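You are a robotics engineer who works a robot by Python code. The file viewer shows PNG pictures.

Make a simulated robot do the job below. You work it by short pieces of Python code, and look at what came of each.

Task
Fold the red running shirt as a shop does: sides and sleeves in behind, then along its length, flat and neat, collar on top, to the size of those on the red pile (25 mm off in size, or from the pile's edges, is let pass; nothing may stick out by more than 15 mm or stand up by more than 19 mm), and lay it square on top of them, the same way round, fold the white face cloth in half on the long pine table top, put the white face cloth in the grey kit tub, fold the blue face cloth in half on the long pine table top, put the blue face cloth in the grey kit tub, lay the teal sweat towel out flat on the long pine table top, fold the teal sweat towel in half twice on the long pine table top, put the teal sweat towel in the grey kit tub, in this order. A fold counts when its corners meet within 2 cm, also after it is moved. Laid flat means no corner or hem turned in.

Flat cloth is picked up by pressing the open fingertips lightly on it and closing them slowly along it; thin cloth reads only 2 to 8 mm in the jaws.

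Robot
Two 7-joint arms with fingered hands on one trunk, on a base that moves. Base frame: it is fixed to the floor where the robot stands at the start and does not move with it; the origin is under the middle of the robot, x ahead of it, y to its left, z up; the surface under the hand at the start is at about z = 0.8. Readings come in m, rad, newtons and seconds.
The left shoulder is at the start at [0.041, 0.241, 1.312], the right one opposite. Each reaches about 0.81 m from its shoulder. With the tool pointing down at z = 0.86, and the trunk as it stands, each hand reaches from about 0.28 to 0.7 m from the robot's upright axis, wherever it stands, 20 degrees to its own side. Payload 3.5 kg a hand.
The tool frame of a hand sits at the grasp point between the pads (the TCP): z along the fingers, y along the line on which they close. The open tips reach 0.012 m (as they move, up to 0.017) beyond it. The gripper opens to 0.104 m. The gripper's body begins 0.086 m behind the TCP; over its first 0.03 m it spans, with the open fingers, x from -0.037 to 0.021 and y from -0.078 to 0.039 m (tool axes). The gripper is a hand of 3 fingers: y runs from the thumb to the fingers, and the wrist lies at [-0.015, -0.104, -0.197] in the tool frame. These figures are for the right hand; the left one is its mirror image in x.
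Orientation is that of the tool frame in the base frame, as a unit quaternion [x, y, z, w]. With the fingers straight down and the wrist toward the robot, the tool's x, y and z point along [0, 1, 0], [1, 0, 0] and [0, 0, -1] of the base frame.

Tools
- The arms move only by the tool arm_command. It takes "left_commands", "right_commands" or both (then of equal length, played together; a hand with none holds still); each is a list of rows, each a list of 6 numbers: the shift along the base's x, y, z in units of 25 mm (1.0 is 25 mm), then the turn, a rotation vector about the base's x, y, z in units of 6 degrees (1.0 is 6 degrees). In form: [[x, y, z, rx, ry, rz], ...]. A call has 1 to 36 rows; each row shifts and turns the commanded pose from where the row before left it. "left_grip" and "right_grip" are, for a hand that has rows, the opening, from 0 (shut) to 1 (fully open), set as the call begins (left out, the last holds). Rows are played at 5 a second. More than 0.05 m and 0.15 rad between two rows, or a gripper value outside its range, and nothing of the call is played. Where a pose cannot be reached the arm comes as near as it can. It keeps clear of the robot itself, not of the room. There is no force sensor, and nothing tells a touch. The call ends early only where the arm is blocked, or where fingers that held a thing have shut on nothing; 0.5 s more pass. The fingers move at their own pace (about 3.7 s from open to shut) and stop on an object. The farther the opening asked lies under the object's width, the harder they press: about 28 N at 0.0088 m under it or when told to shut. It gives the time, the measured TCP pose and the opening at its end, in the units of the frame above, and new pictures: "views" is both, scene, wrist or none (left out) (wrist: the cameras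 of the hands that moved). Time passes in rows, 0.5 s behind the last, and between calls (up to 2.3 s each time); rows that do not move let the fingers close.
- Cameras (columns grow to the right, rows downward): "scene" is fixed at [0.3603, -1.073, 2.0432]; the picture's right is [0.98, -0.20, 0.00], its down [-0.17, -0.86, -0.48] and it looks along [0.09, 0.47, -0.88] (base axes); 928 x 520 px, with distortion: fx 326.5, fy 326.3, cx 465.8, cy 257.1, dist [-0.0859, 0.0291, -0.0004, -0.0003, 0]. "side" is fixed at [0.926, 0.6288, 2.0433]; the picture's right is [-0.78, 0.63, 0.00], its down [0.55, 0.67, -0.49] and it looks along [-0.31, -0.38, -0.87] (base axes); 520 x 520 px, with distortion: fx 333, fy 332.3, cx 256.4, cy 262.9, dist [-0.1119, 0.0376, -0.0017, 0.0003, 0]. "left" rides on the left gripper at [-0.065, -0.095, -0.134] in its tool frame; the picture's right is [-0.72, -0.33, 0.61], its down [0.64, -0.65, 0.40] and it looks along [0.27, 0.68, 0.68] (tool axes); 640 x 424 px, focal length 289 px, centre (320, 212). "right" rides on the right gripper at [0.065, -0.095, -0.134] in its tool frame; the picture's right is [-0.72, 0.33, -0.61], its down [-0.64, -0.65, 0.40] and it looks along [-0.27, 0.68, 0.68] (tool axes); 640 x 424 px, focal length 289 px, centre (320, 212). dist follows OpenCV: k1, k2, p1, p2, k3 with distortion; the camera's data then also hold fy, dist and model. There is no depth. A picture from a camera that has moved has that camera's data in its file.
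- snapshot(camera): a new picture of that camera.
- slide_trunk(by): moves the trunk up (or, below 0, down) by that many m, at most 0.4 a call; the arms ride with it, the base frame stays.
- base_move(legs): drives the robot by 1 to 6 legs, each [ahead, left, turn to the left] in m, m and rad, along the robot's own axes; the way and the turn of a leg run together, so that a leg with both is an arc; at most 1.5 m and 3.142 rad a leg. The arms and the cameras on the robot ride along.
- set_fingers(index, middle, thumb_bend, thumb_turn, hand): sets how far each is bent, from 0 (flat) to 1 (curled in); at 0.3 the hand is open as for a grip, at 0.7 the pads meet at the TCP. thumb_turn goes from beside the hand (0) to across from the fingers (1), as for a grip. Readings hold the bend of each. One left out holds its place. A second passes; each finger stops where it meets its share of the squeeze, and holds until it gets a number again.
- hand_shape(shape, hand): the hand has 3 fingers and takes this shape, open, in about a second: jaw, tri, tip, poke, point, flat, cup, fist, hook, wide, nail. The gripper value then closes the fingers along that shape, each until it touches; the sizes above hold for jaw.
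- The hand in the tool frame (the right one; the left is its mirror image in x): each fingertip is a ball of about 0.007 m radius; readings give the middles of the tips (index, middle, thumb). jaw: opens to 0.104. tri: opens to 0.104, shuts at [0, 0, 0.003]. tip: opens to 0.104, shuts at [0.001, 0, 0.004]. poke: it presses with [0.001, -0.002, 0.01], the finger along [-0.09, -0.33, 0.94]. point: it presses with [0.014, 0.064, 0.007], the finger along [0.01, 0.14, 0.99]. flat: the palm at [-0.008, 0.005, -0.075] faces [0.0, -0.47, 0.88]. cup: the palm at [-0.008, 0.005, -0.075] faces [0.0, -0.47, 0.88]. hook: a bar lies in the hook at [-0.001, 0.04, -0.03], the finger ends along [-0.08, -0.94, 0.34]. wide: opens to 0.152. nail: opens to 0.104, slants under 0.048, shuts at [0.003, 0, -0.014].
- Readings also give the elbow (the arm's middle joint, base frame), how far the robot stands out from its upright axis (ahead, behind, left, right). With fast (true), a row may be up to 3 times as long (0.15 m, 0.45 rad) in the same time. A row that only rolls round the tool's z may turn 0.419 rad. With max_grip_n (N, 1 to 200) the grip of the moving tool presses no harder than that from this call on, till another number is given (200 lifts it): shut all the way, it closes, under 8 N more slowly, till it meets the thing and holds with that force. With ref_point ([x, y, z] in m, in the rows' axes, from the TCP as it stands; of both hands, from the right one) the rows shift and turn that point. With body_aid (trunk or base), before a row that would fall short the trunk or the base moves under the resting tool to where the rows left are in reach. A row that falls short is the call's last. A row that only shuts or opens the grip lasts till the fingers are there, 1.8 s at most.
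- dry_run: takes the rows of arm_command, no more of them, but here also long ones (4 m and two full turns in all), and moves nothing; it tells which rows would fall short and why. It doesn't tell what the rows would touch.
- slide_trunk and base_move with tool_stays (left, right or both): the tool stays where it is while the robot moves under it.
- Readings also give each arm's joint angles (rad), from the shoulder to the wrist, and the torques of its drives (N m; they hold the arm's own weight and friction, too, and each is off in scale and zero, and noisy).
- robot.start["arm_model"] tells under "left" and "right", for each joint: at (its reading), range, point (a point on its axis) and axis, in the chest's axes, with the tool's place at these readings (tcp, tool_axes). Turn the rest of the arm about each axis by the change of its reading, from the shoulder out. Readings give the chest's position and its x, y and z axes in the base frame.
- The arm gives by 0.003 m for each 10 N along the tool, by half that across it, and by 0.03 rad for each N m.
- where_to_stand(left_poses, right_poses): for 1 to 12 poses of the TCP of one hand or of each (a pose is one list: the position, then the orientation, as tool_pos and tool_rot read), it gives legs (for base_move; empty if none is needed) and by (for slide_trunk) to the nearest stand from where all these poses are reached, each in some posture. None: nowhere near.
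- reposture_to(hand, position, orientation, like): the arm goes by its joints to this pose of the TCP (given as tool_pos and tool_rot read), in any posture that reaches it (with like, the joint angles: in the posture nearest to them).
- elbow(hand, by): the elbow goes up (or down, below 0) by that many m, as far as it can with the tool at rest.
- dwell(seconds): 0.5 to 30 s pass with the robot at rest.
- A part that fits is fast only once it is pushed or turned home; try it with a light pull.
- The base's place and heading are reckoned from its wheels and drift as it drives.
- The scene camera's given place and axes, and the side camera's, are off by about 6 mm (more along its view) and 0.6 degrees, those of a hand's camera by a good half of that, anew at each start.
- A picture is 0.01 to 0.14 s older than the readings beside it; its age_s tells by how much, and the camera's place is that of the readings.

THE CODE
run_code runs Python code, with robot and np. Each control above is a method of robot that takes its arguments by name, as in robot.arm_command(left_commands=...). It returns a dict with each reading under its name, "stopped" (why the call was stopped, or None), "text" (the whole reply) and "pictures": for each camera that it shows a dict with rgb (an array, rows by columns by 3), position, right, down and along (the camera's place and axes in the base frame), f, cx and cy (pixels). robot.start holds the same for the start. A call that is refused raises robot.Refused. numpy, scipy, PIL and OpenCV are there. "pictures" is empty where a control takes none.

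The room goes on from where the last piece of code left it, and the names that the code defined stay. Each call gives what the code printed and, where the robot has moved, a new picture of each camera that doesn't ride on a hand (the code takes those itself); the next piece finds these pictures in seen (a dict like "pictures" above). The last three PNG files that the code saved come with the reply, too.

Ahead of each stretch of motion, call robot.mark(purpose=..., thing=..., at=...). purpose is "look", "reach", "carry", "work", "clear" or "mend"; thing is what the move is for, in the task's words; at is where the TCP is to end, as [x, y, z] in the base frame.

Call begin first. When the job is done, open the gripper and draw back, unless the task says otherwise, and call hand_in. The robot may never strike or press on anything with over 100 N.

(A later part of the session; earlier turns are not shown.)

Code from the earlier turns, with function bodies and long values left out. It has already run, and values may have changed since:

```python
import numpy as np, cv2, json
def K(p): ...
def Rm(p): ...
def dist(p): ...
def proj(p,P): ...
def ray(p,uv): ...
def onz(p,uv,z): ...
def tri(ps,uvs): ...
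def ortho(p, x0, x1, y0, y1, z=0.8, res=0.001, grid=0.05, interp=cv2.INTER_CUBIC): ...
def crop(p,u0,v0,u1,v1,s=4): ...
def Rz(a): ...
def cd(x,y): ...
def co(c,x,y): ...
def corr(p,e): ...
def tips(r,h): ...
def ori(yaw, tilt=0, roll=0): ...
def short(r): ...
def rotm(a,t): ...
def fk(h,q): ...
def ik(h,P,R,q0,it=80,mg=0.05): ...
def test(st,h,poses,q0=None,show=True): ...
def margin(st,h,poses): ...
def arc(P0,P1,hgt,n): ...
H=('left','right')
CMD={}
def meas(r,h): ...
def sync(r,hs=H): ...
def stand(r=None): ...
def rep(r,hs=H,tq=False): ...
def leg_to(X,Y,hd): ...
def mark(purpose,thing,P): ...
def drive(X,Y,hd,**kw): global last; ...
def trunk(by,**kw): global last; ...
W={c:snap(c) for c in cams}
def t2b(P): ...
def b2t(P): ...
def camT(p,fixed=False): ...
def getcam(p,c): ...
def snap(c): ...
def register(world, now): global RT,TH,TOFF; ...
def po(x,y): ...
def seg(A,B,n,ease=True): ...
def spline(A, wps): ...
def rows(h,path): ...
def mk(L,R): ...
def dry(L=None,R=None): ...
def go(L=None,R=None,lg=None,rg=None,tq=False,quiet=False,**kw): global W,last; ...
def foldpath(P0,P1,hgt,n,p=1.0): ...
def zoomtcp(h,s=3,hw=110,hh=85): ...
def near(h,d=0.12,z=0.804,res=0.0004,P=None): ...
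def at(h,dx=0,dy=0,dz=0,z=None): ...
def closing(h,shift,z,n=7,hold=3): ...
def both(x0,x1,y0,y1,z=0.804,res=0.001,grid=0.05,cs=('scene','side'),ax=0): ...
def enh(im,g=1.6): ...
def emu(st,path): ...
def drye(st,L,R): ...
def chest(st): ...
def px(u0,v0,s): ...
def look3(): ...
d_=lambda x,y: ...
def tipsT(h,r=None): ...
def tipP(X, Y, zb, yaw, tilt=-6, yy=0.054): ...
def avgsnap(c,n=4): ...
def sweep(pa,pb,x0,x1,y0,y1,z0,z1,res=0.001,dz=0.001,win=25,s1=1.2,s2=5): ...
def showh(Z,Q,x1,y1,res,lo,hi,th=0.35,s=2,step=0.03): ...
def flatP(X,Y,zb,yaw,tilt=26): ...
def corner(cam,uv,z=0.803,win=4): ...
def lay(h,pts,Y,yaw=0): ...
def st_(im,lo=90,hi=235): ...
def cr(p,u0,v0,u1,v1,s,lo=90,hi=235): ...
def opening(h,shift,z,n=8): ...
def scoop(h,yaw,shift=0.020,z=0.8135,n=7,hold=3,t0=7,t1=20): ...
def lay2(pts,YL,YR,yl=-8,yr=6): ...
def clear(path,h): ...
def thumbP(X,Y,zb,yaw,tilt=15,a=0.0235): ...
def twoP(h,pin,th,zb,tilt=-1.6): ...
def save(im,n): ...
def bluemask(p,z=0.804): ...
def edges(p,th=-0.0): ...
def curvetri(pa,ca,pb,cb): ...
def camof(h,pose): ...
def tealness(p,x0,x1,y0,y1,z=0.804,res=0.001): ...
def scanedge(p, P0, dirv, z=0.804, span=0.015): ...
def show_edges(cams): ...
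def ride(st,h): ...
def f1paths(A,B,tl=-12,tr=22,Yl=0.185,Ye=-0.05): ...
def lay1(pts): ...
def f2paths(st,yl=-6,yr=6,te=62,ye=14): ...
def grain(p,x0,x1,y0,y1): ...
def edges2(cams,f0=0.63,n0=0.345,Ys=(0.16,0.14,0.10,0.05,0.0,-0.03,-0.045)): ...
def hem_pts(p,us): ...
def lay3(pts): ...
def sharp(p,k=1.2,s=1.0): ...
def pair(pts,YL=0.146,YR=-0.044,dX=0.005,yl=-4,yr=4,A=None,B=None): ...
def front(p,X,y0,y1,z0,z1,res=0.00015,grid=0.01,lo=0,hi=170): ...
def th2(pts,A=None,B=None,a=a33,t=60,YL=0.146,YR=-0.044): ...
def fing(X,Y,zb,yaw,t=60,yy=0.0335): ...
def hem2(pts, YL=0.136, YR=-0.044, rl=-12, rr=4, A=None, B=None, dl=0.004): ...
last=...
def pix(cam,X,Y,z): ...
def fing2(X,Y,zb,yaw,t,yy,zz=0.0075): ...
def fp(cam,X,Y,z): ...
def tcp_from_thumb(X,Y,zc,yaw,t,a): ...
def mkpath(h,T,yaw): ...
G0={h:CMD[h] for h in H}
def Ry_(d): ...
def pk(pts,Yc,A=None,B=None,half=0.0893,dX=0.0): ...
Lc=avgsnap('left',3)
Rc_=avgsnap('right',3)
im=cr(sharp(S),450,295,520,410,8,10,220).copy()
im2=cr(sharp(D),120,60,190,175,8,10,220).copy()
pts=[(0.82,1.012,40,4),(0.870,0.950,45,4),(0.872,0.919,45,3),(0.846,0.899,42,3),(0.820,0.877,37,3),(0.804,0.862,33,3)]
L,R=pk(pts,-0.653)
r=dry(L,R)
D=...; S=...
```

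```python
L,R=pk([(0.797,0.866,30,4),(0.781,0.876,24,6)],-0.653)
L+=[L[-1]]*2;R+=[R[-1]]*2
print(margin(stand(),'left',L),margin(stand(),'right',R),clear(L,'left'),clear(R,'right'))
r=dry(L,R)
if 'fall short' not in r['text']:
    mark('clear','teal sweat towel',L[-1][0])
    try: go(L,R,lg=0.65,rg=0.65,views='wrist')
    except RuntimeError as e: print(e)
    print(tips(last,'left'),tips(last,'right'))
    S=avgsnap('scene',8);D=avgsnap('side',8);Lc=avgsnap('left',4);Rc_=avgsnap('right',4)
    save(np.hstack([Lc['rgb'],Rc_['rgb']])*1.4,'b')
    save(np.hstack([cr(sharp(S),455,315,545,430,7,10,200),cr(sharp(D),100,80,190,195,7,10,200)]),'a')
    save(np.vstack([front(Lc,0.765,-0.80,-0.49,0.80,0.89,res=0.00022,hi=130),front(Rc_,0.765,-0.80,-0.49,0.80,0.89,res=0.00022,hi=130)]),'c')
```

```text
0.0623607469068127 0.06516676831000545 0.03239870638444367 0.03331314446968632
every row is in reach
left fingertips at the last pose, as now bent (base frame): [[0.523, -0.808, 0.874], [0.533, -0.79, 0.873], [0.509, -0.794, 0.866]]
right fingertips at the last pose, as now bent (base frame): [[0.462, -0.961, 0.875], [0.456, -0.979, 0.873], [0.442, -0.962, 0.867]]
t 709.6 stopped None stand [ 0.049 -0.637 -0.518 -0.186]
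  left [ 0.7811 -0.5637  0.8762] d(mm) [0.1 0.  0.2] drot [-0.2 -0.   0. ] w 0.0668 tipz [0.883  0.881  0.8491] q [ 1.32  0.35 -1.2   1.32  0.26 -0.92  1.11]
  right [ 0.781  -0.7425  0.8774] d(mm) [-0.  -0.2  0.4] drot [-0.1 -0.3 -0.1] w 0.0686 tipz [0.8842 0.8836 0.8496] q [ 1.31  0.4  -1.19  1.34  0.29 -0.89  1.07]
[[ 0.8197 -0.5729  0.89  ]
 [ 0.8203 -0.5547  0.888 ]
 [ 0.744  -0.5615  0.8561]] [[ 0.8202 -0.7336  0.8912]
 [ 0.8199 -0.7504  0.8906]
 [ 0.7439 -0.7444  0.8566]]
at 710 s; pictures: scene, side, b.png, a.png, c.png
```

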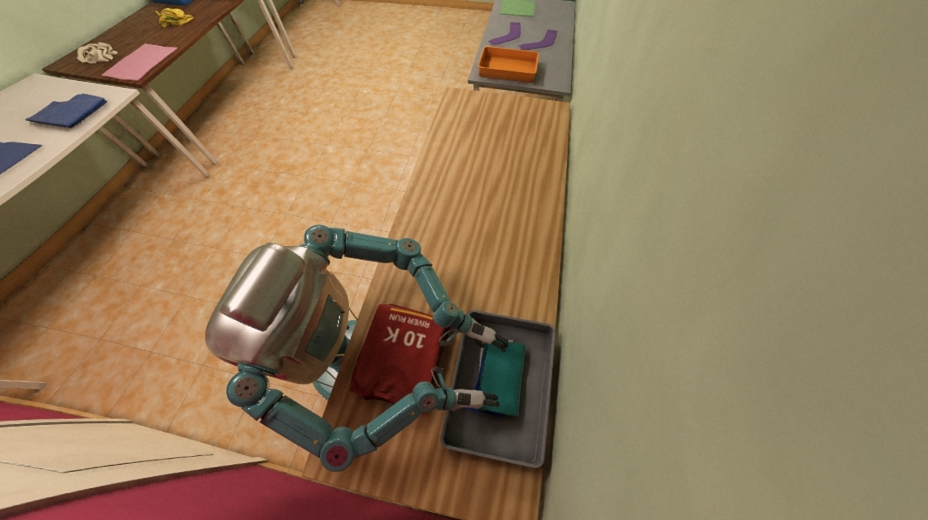

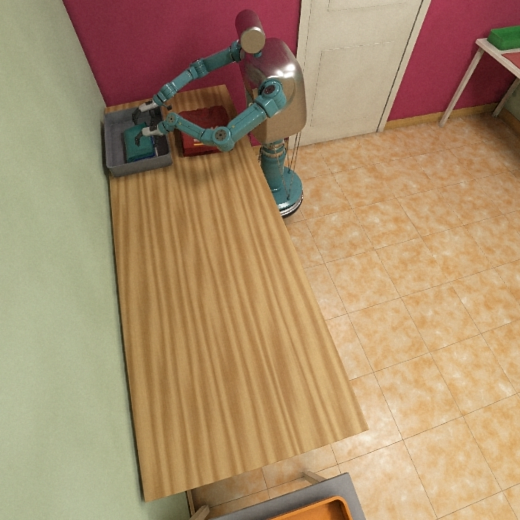

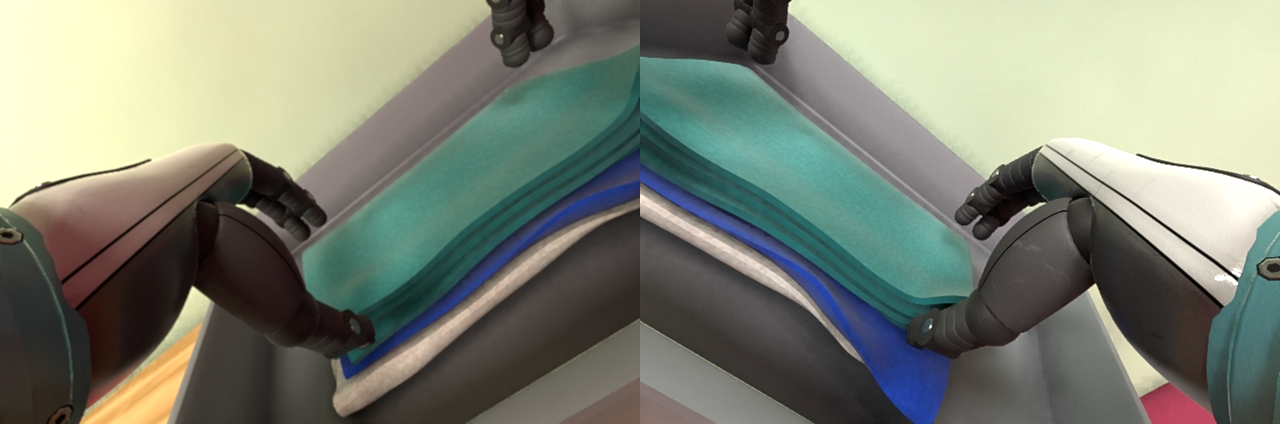

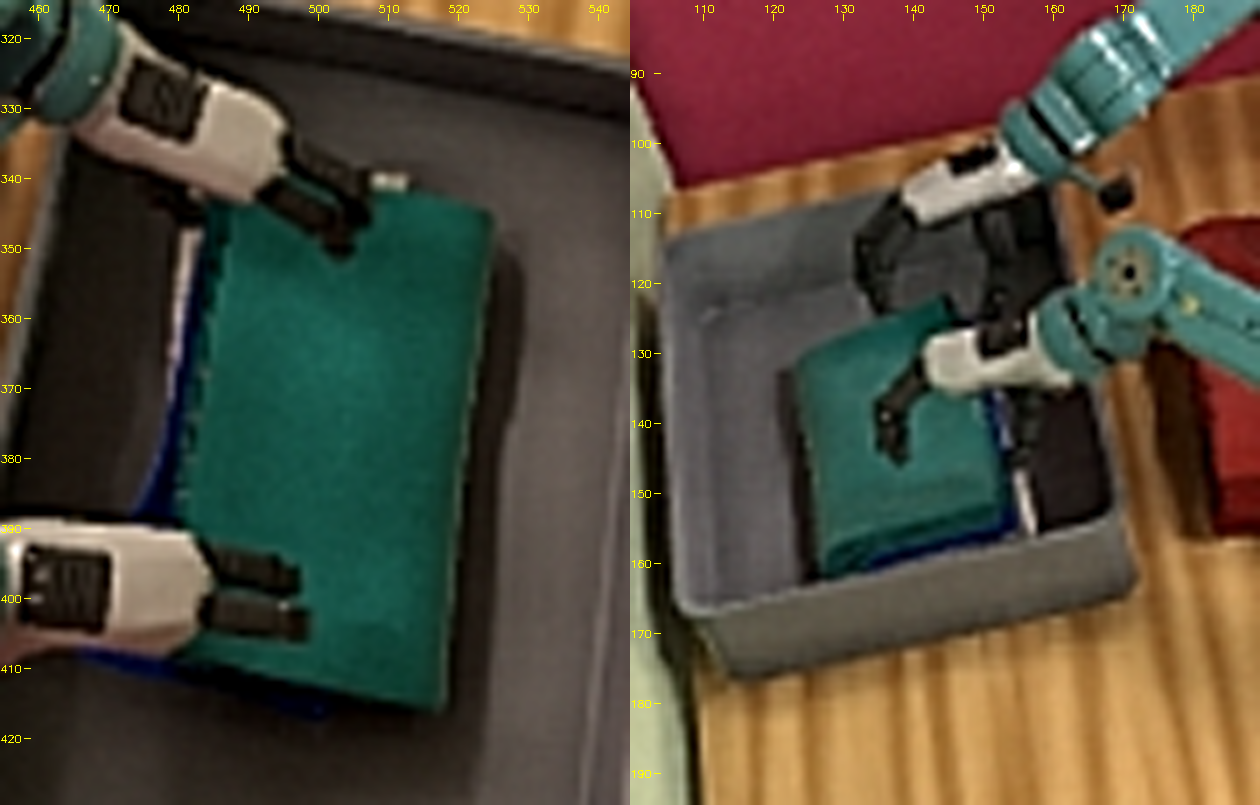

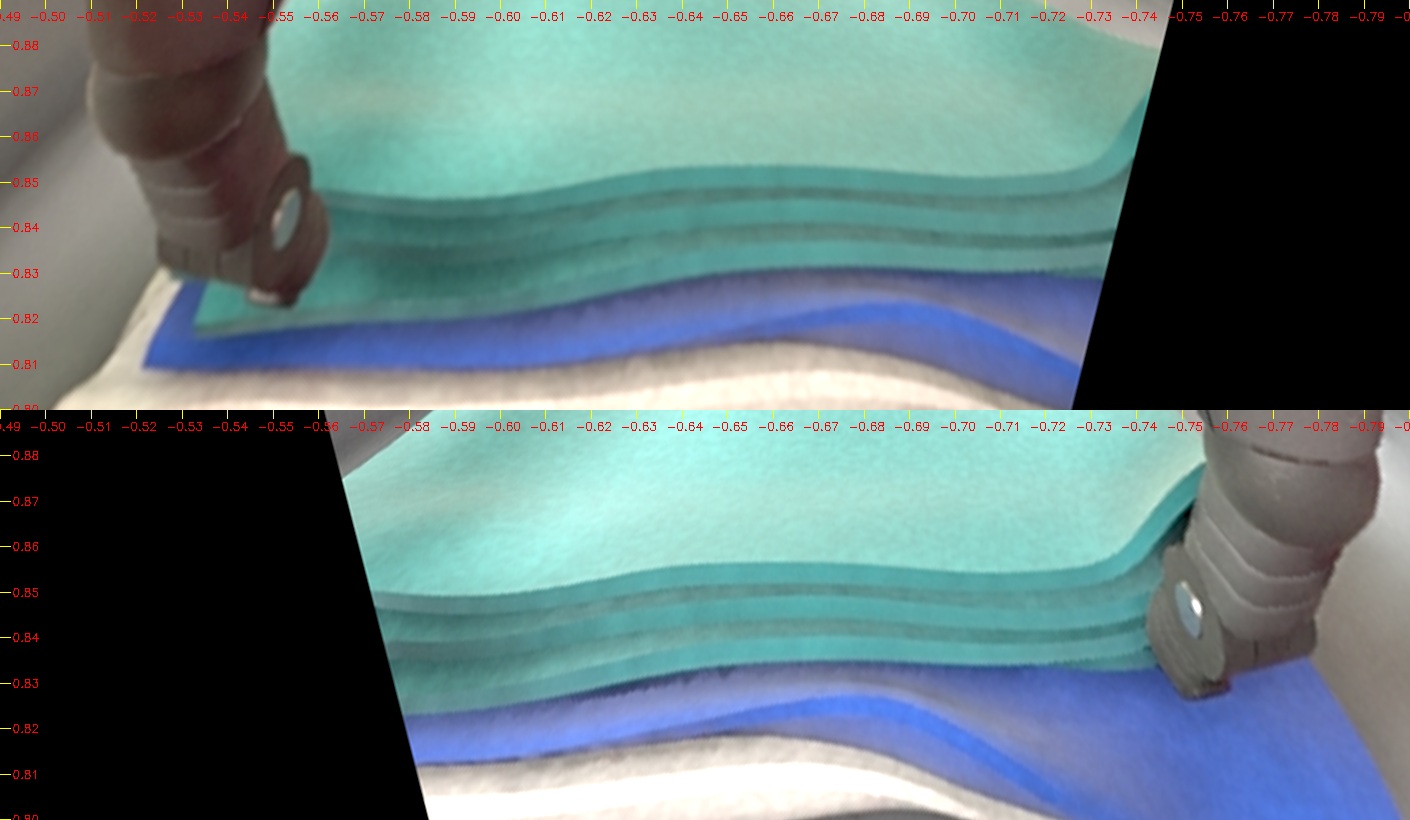

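```python
def camat(cam,h,pose):
    P0,R0=CMD[h];P,R_=pose;M=R_@R0.T;q=dict(cam)
    q['position']=P+M@(cam['position']-P0)
    for k in ('right','down','along'): q[k]=M@np.array(cam[k])
    return q
C=[[0.757,-0.535,0.826],[0.772,-0.527,0.845]]
print(proj(Lc,C))
for X,Y,z,t in [(0.778,-0.5637,0.905,22),(0.77,-0.54,0.905,18),(0.765,-0.53,0.91,12),(0.765,-0.52,0.92,5),(0.76,-0.52,0.94,0),(0.75,-0.51,0.96,0),(0.73,-0.51,0.98,0)]:
    pose=(np.array([X,Y,z]),Ry_(65-t)@G0['left'][1]);q=camat(Lc,'left',pose)
    print((X,Y,z,t),np.round(proj(q,C)).tolist(),np.round(q['position'],3),round(margin(stand(),'left',[pose]),3),round(clear([pose],'left'),3))
Lc1=Lc;Rc1=Rc_
save(cr(sharp(Lc,0.8),325,280,425,400,8,0,130),'a')
```

```text
[[350.0144 365.9234]
 [317.6419 337.567 ]]
(0.778, -0.5637, 0.905, 22) [[375.0, 381.0], [344.0, 354.0]] [ 0.632 -0.607  0.999] 0.082 0.081
(0.77, -0.54, 0.905, 18) [[396.0, 345.0], [366.0, 322.0]] [ 0.631 -0.584  1.009] 0.087 0.079
(0.765, -0.53, 0.91, 12) [[403.0, 325.0], [374.0, 305.0]] [ 0.638 -0.574  1.028] 0.08 0.082
(0.765, -0.52, 0.92, 5) [[412.0, 311.0], [385.0, 293.0]] [ 0.653 -0.564  1.053] 0.062 0.094
(0.76, -0.52, 0.94, 0) [[411.0, 303.0], [386.0, 288.0]] [ 0.66  -0.564  1.082] 0.051 0.11
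(0.75, -0.51, 0.96, 0) [[420.0, 294.0], [397.0, 280.0]] [ 0.65  -0.554  1.102] 0.061 0.122
(0.73, -0.51, 0.98, 0) [[414.0, 283.0], [393.0, 271.0]] [ 0.63  -0.554  1.122] 0.079 0.135
at 710 s; pictures: a.png
```

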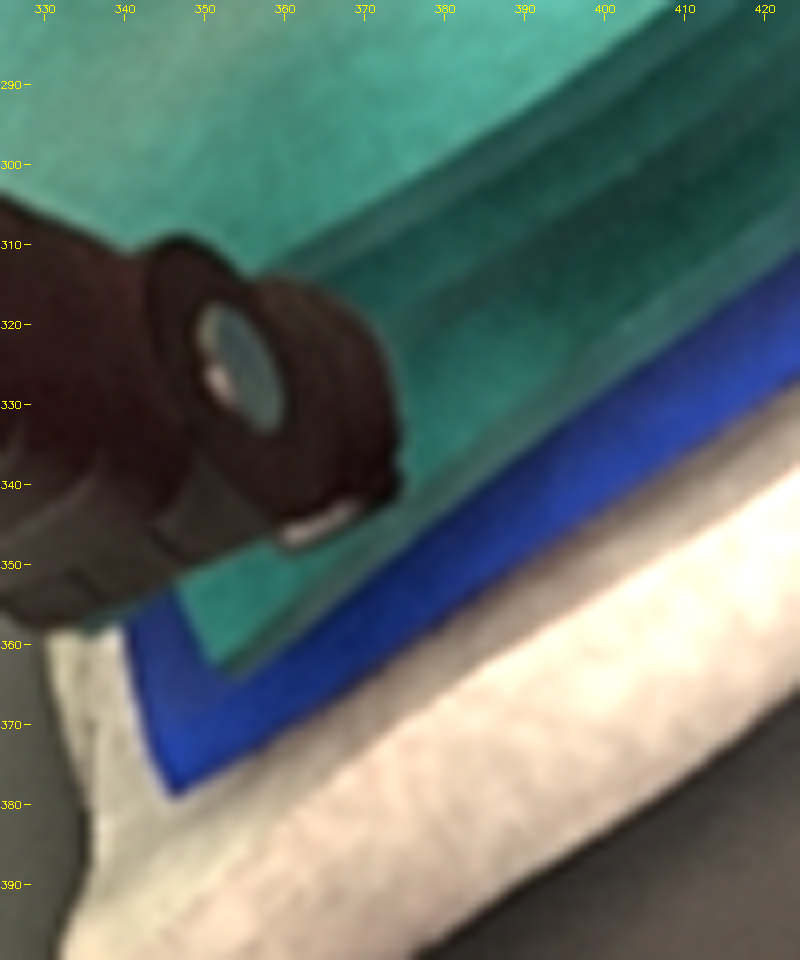

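```python
L=spline(CMD['left'],[(np.array([0.778,-0.558,0.895]),Ry_(65-23)@G0['left'][1],2),(np.array([0.775,-0.535,0.908]),Ry_(65-22)@G0['left'][1],3)])
R=spline(CMD['right'],[(np.array([0.778,-0.748,0.897]),Ry_(65-23)@G0['right'][1],2),(np.array([0.772,-0.765,0.918]),Ry_(65-22)@G0['right'][1],3)])
r=dry(L,R)
if 'fall short' not in r['text']:
    mark('clear','teal sweat towel',L[-1][0])
    go(L,R)
    S=avgsnap('scene',10);D=avgsnap('side',10);Lc=avgsnap('left',8);Rc_=avgsnap('right',4)
    Lc2=Lc;Rc2=Rc_
    print(proj(Lc,C))
    save(np.hstack([Lc['rgb'],Rc_['rgb']])*1.4,'b')
    save(cr(sharp(Lc,0.8),355,305,425,375,14,0,130),'a')
    save(np.hstack([cr(sharp(S),470,325,505,360,20,0,150),cr(sharp(D),135,140,170,175,20,0,150)]),'c')
```

```text
every row is in reach
left fingertips at the last pose, as now bent (base frame): [[0.558, -0.792, 0.92], [0.566, -0.777, 0.919], [0.491, -0.755, 0.89]]
right fingertips at the last pose, as now bent (base frame): [[0.477, -0.99, 0.93], [0.471, -1.006, 0.93], [0.402, -0.971, 0.899]]
t 711.2 stopped None stand [ 0.049 -0.637 -0.518 -0.186]
  left [ 0.7751 -0.5345  0.9084] d(mm) [0.1 0.5 0.4] drot [-0.1  0.   0. ] w 0.0668 tipz [0.9138 0.9118 0.8827] q [ 1.38  0.44 -1.2   1.41  0.41 -0.97  1.04]
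  right [ 0.7721 -0.7648  0.9179] d(mm) [ 0.1  0.2 -0.1] drot [-0.3  0.2 -0. ] w 0.0686 tipz [0.923  0.9224 0.8917] q [ 1.4   0.48 -1.19  1.44  0.45 -0.97  1.  ]
[[410.7302 355.2598]
 [378.1911 329.8106]]
at 711 s; pictures: scene, side, b.png, a.png, c.png
```

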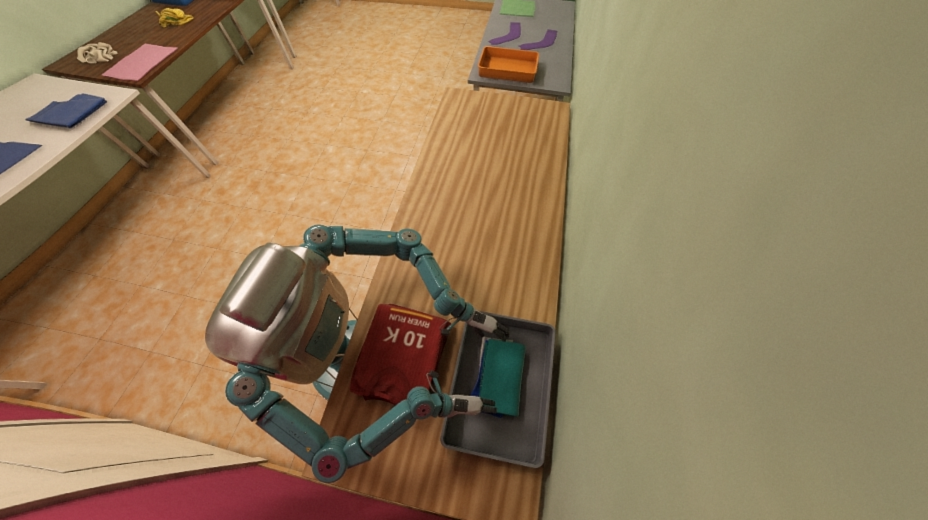

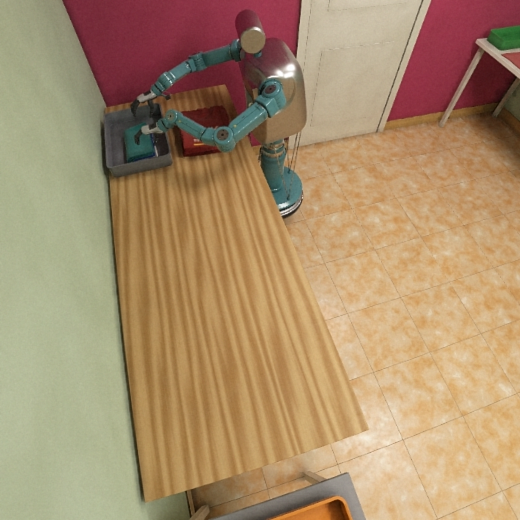

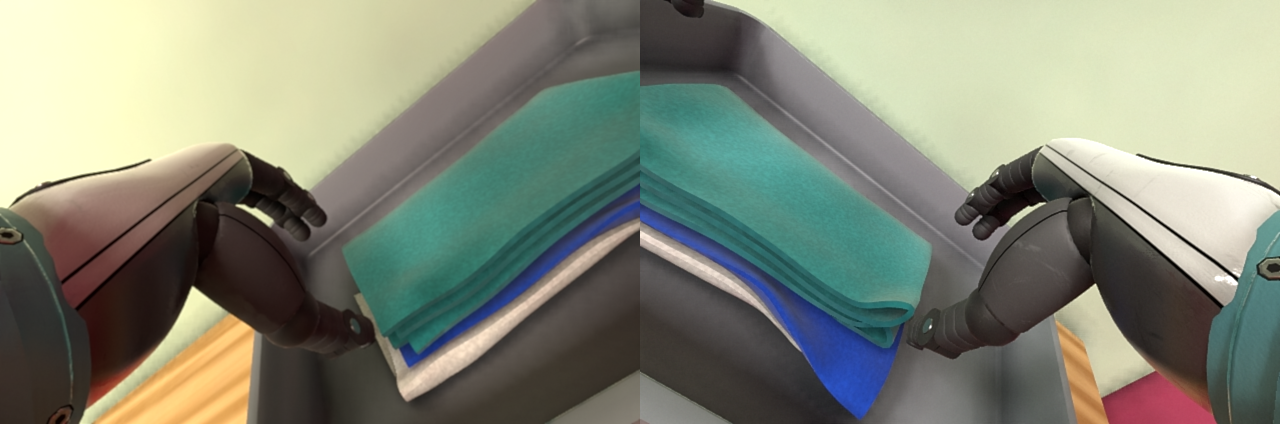

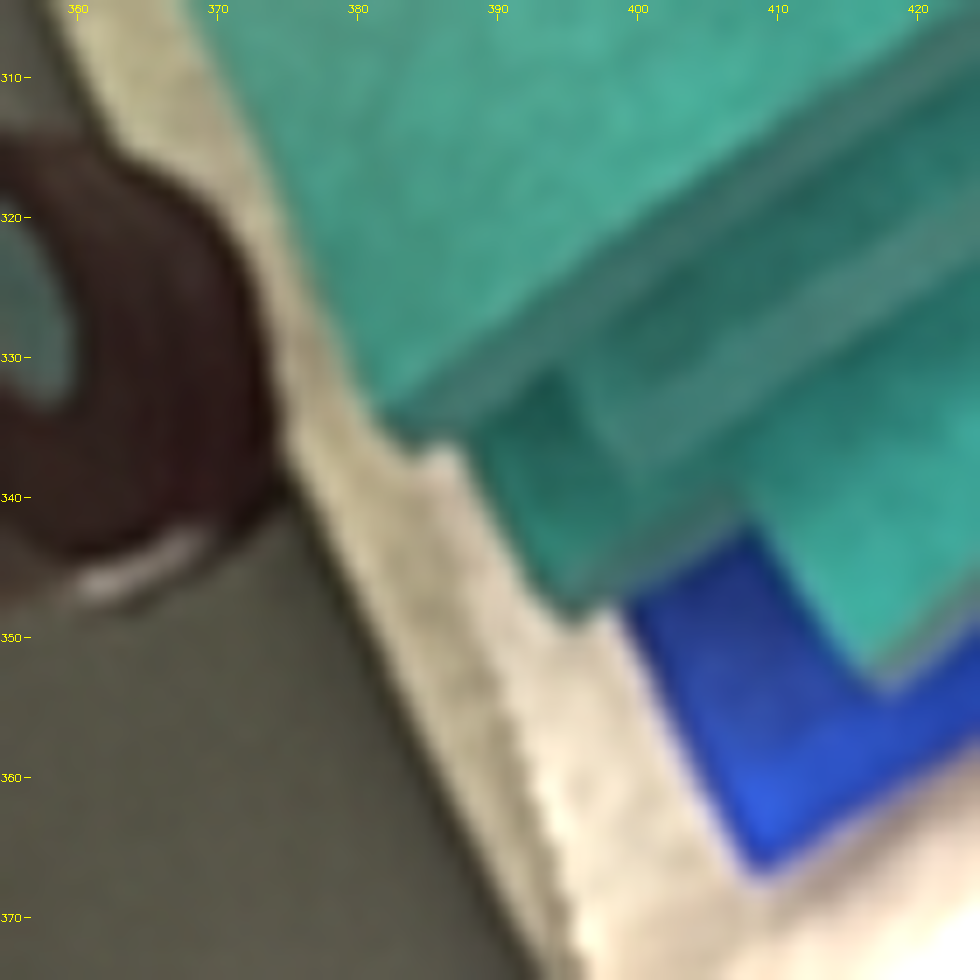

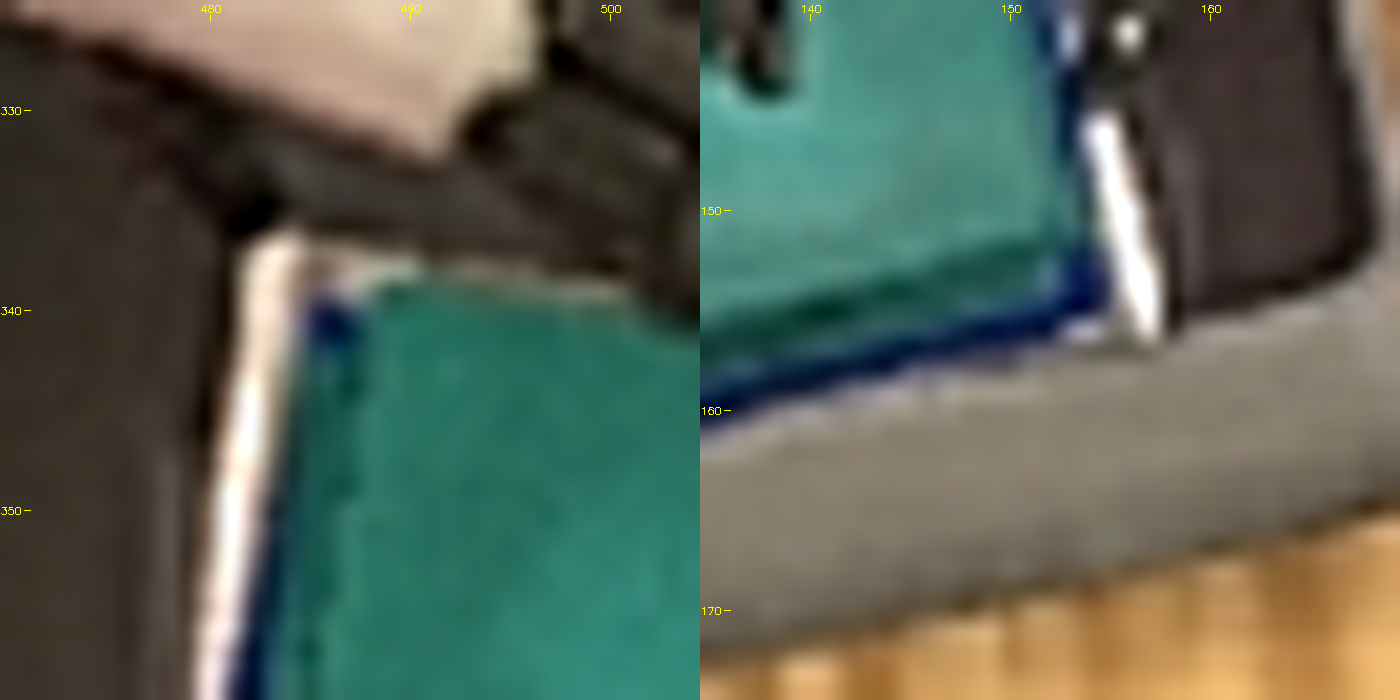

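```python
u2={'L1':(381.5,334),'L2':(398.3,335.5),'L3':(416.3,352.3),'L4':(394.3,347.3)}
print('L3',tri([Lc1,Lc2],[np.array([[351.5,362.5]]),np.array([u2['L3']])]))
print('blue',tri([Lc1,Lc2],[np.array([[346.3,379.]]),np.array([[408.6,367.]])]))
for k,v in u2.items():
    print(k,[ (np.round(onz(Lc2,np.array([v]),z)[0],4).tolist(),np.round(proj(S,onz(Lc2,np.array([v]),z))[0],1).tolist()) for z in (0.825,0.83,0.835,0.84,0.845)])
```

```text
L3 (array([ 0.7498, -0.5414,  0.8355]), [0.0001, 0.0001])
blue (array([ 0.7518, -0.53  ,  0.8249]), [0.0, 0.0])
L1 [([0.7851, -0.5217, 0.825], [495.7, 340.1]), ([0.7807, -0.5232, 0.83], [494.6, 339.9]), ([0.7764, -0.5248, 0.835], [493.4, 339.8]), ([0.772, -0.5264, 0.84], [492.3, 339.6]), ([0.7676, -0.528, 0.845], [491.2, 339.5])]
L2 [([0.7757, -0.533, 0.825], [492.7, 342.5]), ([0.7716, -0.5343, 0.83], [491.7, 342.3]), ([0.7675, -0.5355, 0.835], [490.6, 342.1]), ([0.7634, -0.5368, 0.84], [489.6, 341.9]), ([0.7592, -0.5381, 0.845], [488.5, 341.7])]
L3 [([0.7573, -0.5391, 0.825], [487.6, 343.1]), ([0.7537, -0.5402, 0.83], [486.7, 342.9]), ([0.7501, -0.5413, 0.835], [485.7, 342.7]), ([0.7465, -0.5424, 0.84], [484.8, 342.4]), ([0.7429, -0.5435, 0.845], [483.9, 342.2])]
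L4 [([0.7696, -0.5266, 0.825], [491.4, 340.6]), ([0.7656, -0.5281, 0.83], [490.4, 340.4]), ([0.7617, -0.5295, 0.835], [489.4, 340.2]), ([0.7577, -0.531, 0.84], [488.3, 340.0]), ([0.7538, -0.5324, 0.845], [487.3, 339.9])]
at 711 s; pictures: none, as the robot has not moved
```

```python
Rn=Ry_(65-24)@G0['left'][1]
def thn(X,Y,zc,v=(0.001,-0.052,0.003),R_=Rn): return (np.array([X,Y,zc])-R_@np.array(v),R_)
L=spline(CMD['left'],[thn(0.730,-0.549,0.868)+(3,),thn(0.736,-0.551,0.8355)+(5,)])
print(L[-1][0],clear(L,'left'),margin(stand(),'left',L),L[-1][0]+Rn@np.array([0,0.051,0.004]))
r=dry(L,None)
if 'fall short' not in r['text']:
    mark('mend','teal sweat towel',L[-1][0])
    go(L,None,lg=0.85)
    print(tips(last,'left'),last['left_fingertips'])
    S=avgsnap('scene',6);D=avgsnap('side',6);Lc=avgsnap('left',6);Lc3=Lc
    save(Lc['rgb']*1.4,'b')
    save(cr(sharp(Lc,0.8),300,290,430,410,8,0,130),'a')
    save(np.hstack([cr(sharp(S),470,325,505,360,20,0,150),cr(sharp(D),135,135,170,170,20,0,150)]),'c')
```

```text
[ 0.7821 -0.5543  0.8596] 0.03964625715147373 0.07435079000762057 [ 0.8302 -0.5574  0.8768]
every row is in reach
left fingertips at the last pose, as now bent (base frame): [[0.558, -0.813, 0.873], [0.565, -0.798, 0.872], [0.491, -0.775, 0.84]]
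t 713.3 stopped None stand [ 0.049 -0.637 -0.518 -0.186]
  left [ 0.782  -0.5542  0.8593] d(mm) [-0.1  0.2 -0.3] drot [0.1 0.1 0. ] w 0.0874 tipz [0.8702 0.8684 0.8279] q [ 1.29  0.36 -1.21  1.3   0.25 -0.87  1.12]
[[ 0.8297 -0.5635  0.8772]
 [ 0.8307 -0.5458  0.8754]
 [ 0.7356 -0.5522  0.8349]] [[-0.0063, 0.0513, 0.0038], [0.0115, 0.0506, 0.0039], [-0.0003, -0.0523, 0.0035]]
at 713 s; pictures: scene, side, b.png, a.png, c.png
```

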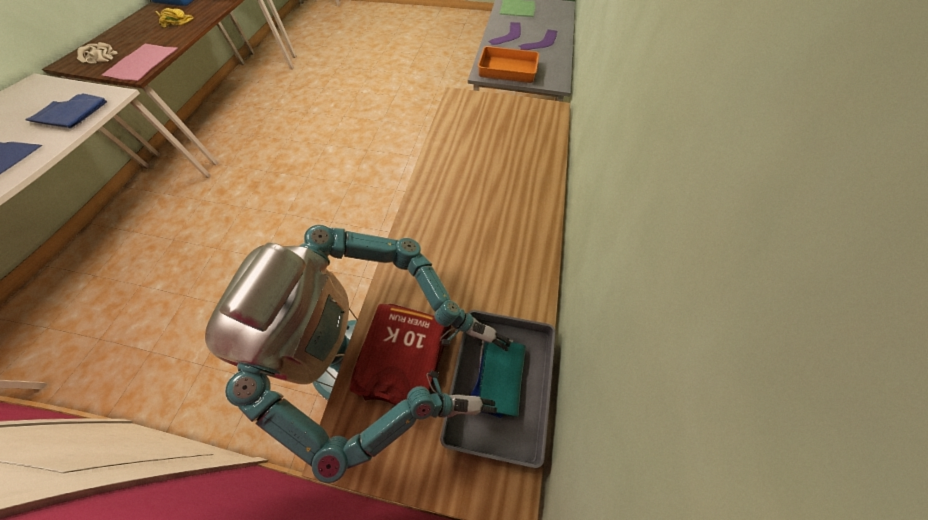

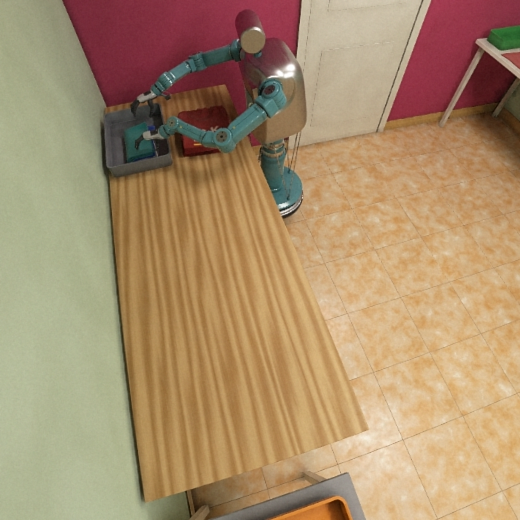

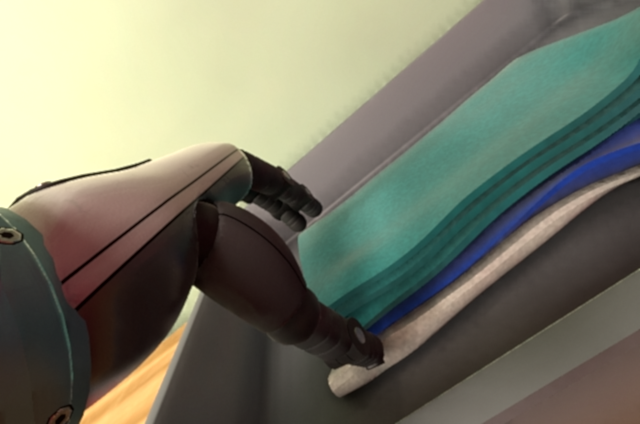

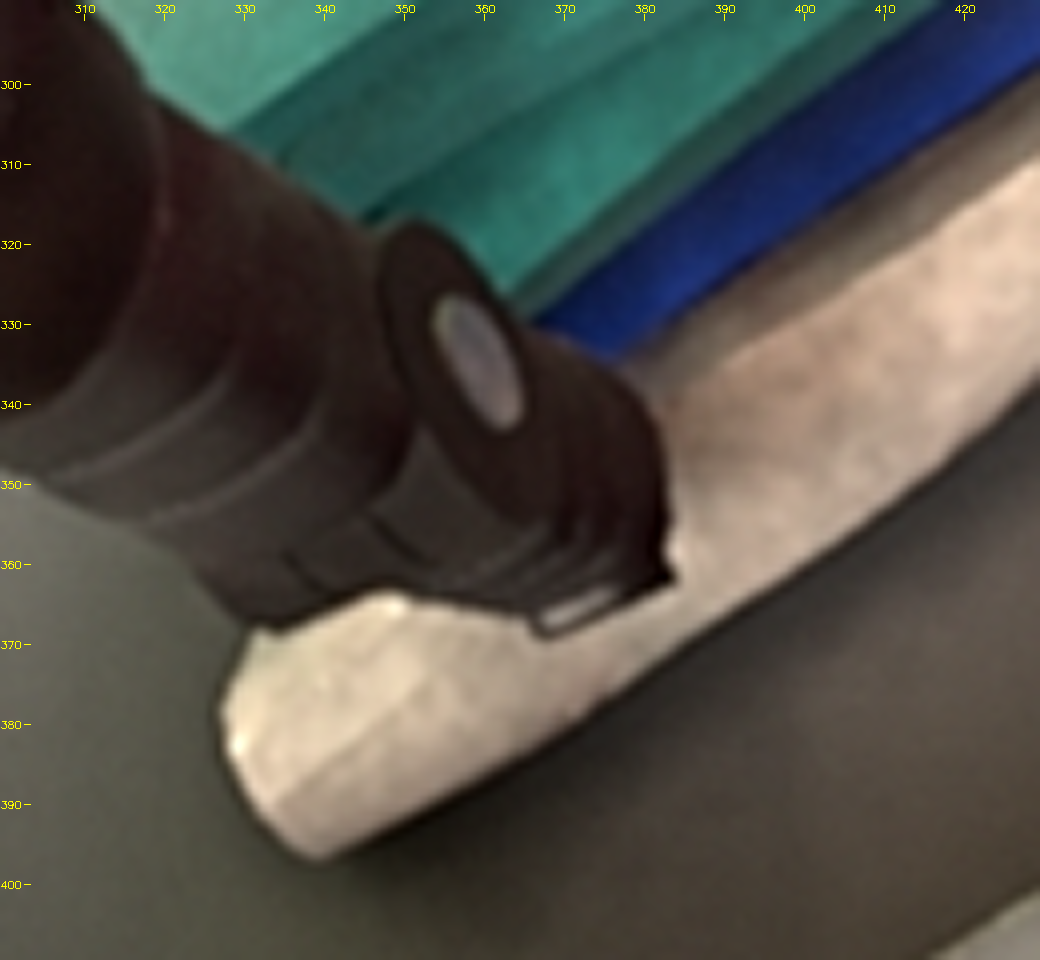

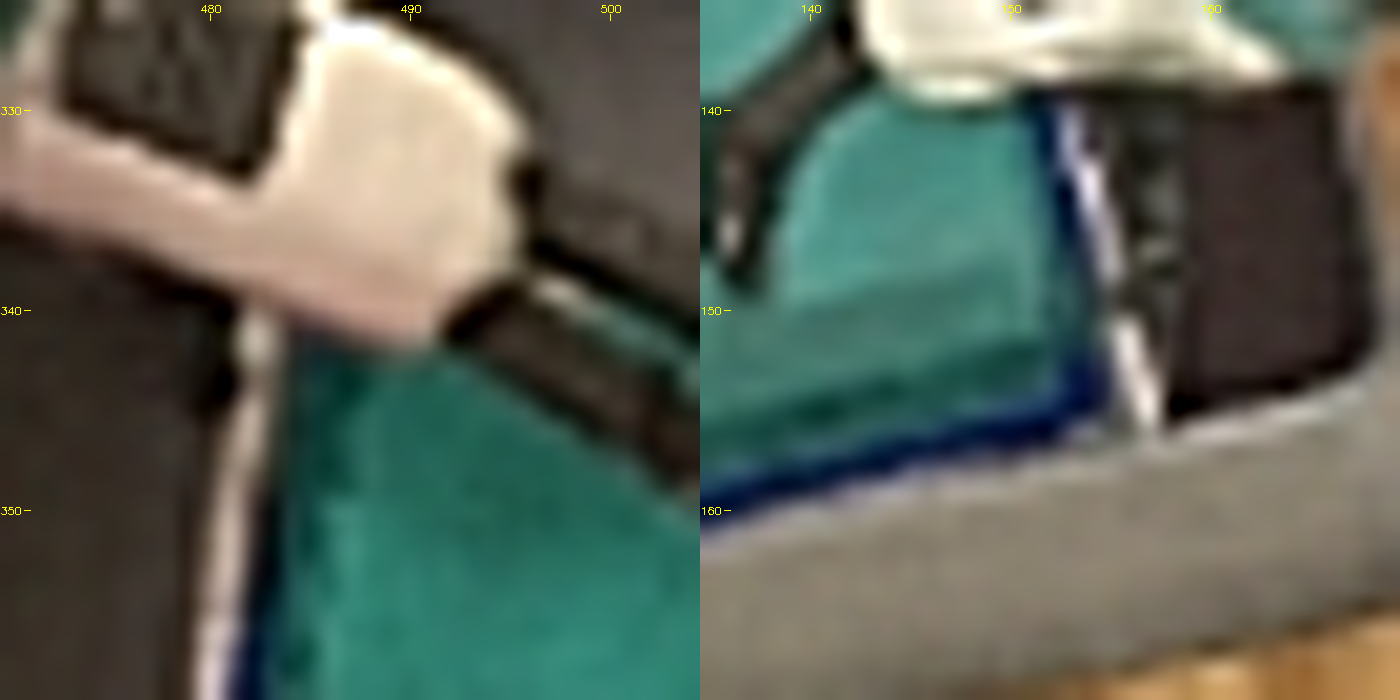

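```python
ims=[]
for cam in (Lc1,Lc2,Lc3):
    ims.append(np.hstack([front(cam,0.750,-0.60,-0.52,0.81,0.865,res=0.00018,hi=120)]))
save(np.hstack(ims),'a')
print([c['position'] for c in (Lc1,Lc2,Lc3)])
```

```text
[array([ 0.6321, -0.6074,  0.9653]), array([ 0.6295, -0.5783,  1.0026]), array([ 0.6332, -0.5979,  0.9487])]
at 713 s; pictures: a.png
```

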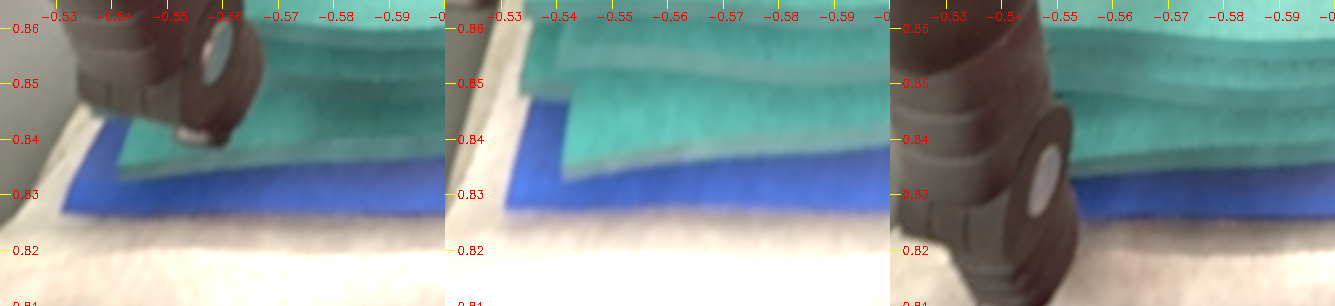

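```python
v=(-0.0003,-0.0523,0.0035)
L=spline(CMD['left'],[thn(0.745,-0.552,0.8338,v)+(2,),thn(0.7565,-0.546,0.8345,v)+(5,)])
L+=[L[-1]]*2
mark('mend','teal sweat towel',L[-1][0])
go(L,None)
print(tips(last,'left'))
S=avgsnap('scene',6);D=avgsnap('side',6);Lc=avgsnap('left',6);Lc4=Lc
save(Lc['rgb']*1.4,'b')
save(np.hstack([front(c,0.760,-0.66,-0.52,0.81,0.875,res=0.0002,hi=120) for c in (Lc3,Lc4)]),'a')
save(np.hstack([cr(sharp(S),470,325,535,390,10,0,150),cr(sharp(D),120,115,185,180,10,0,150)]),'c')
```

```text
t 715.1 stopped None stand [ 0.049 -0.637 -0.518 -0.186]
  left [ 0.8026 -0.5483  0.8595] d(mm) [-0.2 -0.3  0.5] drot [-0.   0.   0.1] w 0.0874 tipz [0.8705 0.8687 0.828 ] q [ 1.32  0.32 -1.2   1.17  0.28 -0.8   1.06]
[[ 0.8503 -0.5576  0.8775]
 [ 0.8513 -0.5399  0.8757]
 [ 0.7563 -0.5464  0.835 ]]
at 715 s; pictures: scene, side, b.png, a.png, c.png
```

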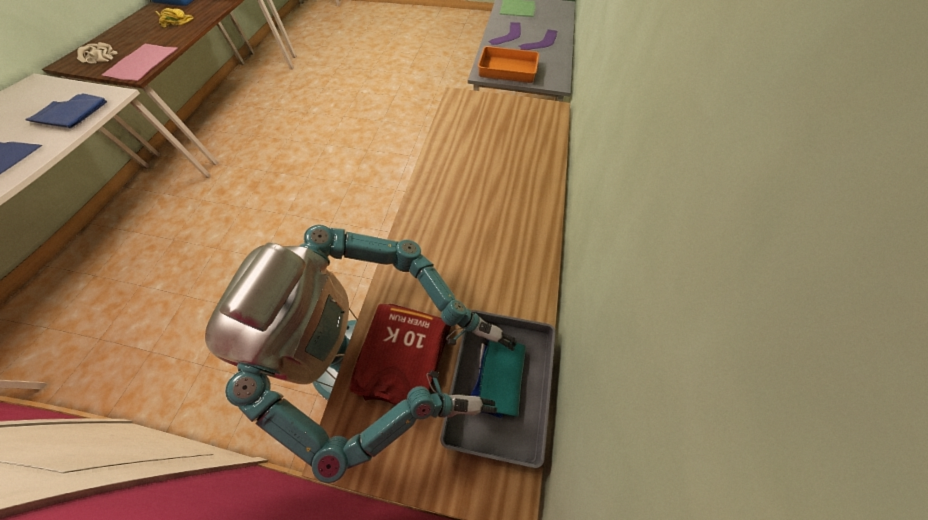

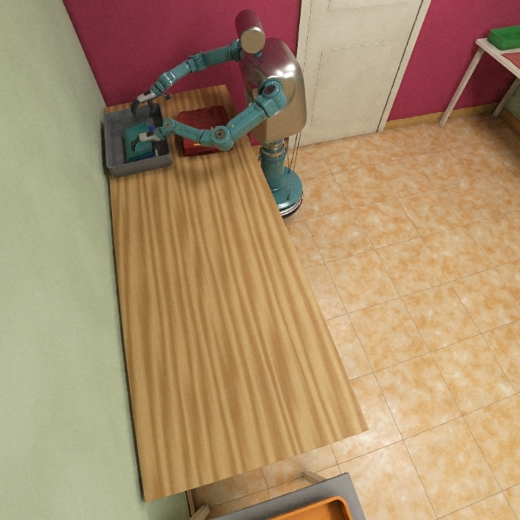

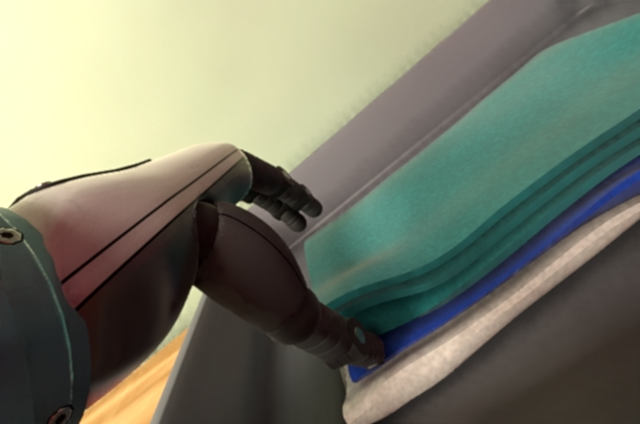

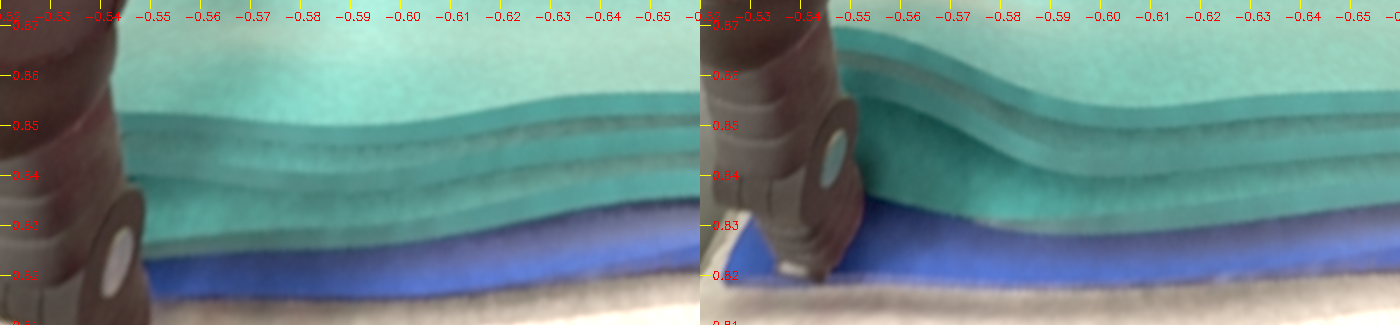

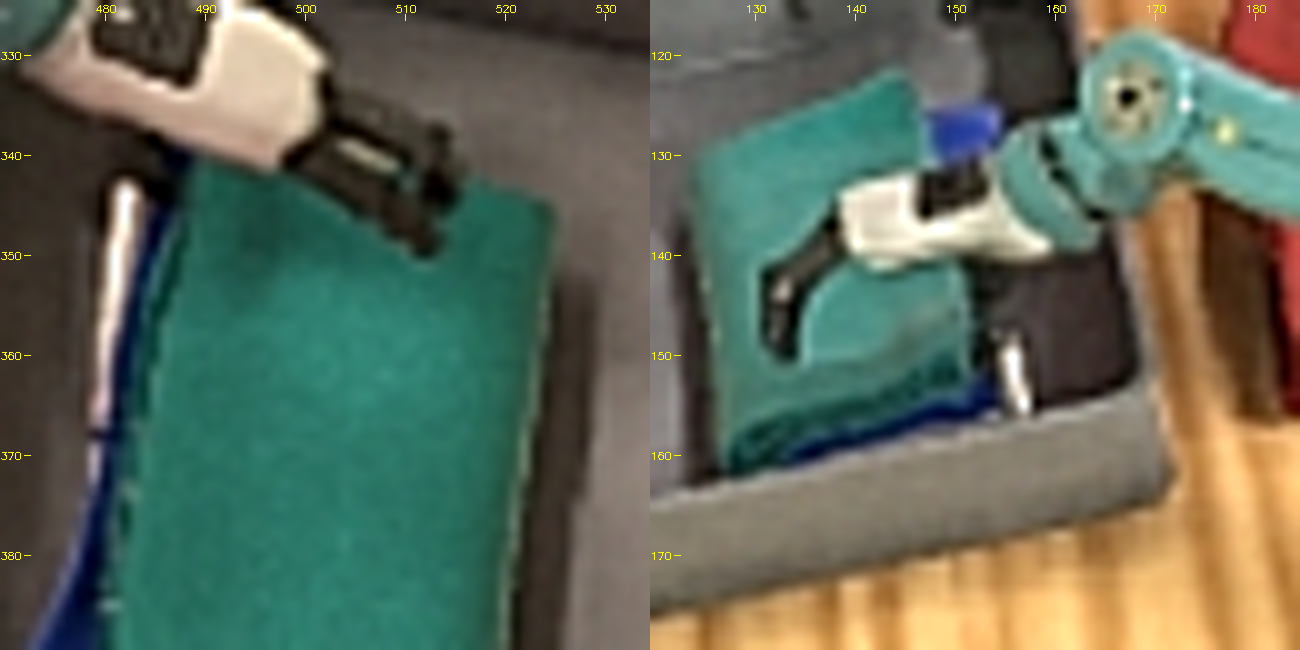

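```python
Rv=Ry_(65-2)@G0['left'][1]
view=(np.array([0.778,-0.512,0.93]),Rv)
q=camat(Lc,'left',view);print(proj(q,C),q['position'],margin(stand(),'left',[view]))
L=spline(CMD['left'],[thn(0.756,-0.539,0.8355,v)+(3,),thn(0.738,-0.538,0.839,v)+(4,),thn(0.728,-0.535,0.868,v,Ry_(65-19)@G0['left'][1])+(3,),view+(5,)])
print(clear(L,'left'))
r=dry(L,None)
if 'fall short' not in r['text']:
    mark('mend','teal sweat towel',L[-1][0])
    go(L,None)
    S=avgsnap('scene',10);D=avgsnap('side',10);Lc=avgsnap('left',8);Lc5=Lc
    save(Lc['rgb']*1.4,'b')
    u=proj(Lc,[[0.76,-0.533,0.835]])[0].astype(int)
    save(cr(sharp(Lc,0.8),u[0]-30,u[1]-30,u[0]+30,u[1]+30,16,0,130),'a')
    save(np.hstack([cr(sharp(S),470,325,505,360,20,0,150),cr(sharp(D),135,135,170,170,20,0,150)]),'c')
```

```text
[[430.2994 316.9121]
 [403.2452 300.1398]] [ 0.6735 -0.5561  1.0689] 0.04063308479846195
0.044052465184477745
every row is in reach
left fingertips at the last pose, as now bent (base frame): [[0.58, -0.777, 0.929], [0.588, -0.762, 0.927], [0.489, -0.729, 0.926]]
t 718.9 stopped None stand [ 0.049 -0.637 -0.518 -0.186]
  left [ 0.7778 -0.5125  0.9307] d(mm) [-0.2 -0.5  0.7] drot [-0.2 -0.1  0. ] w 0.0874 tipz [0.9227 0.9206 0.9181] q [ 1.57  0.34 -1.17  1.06  0.92 -1.14  0.67]
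at 719 s; pictures: scene, side, b.png, a.png, c.png
```

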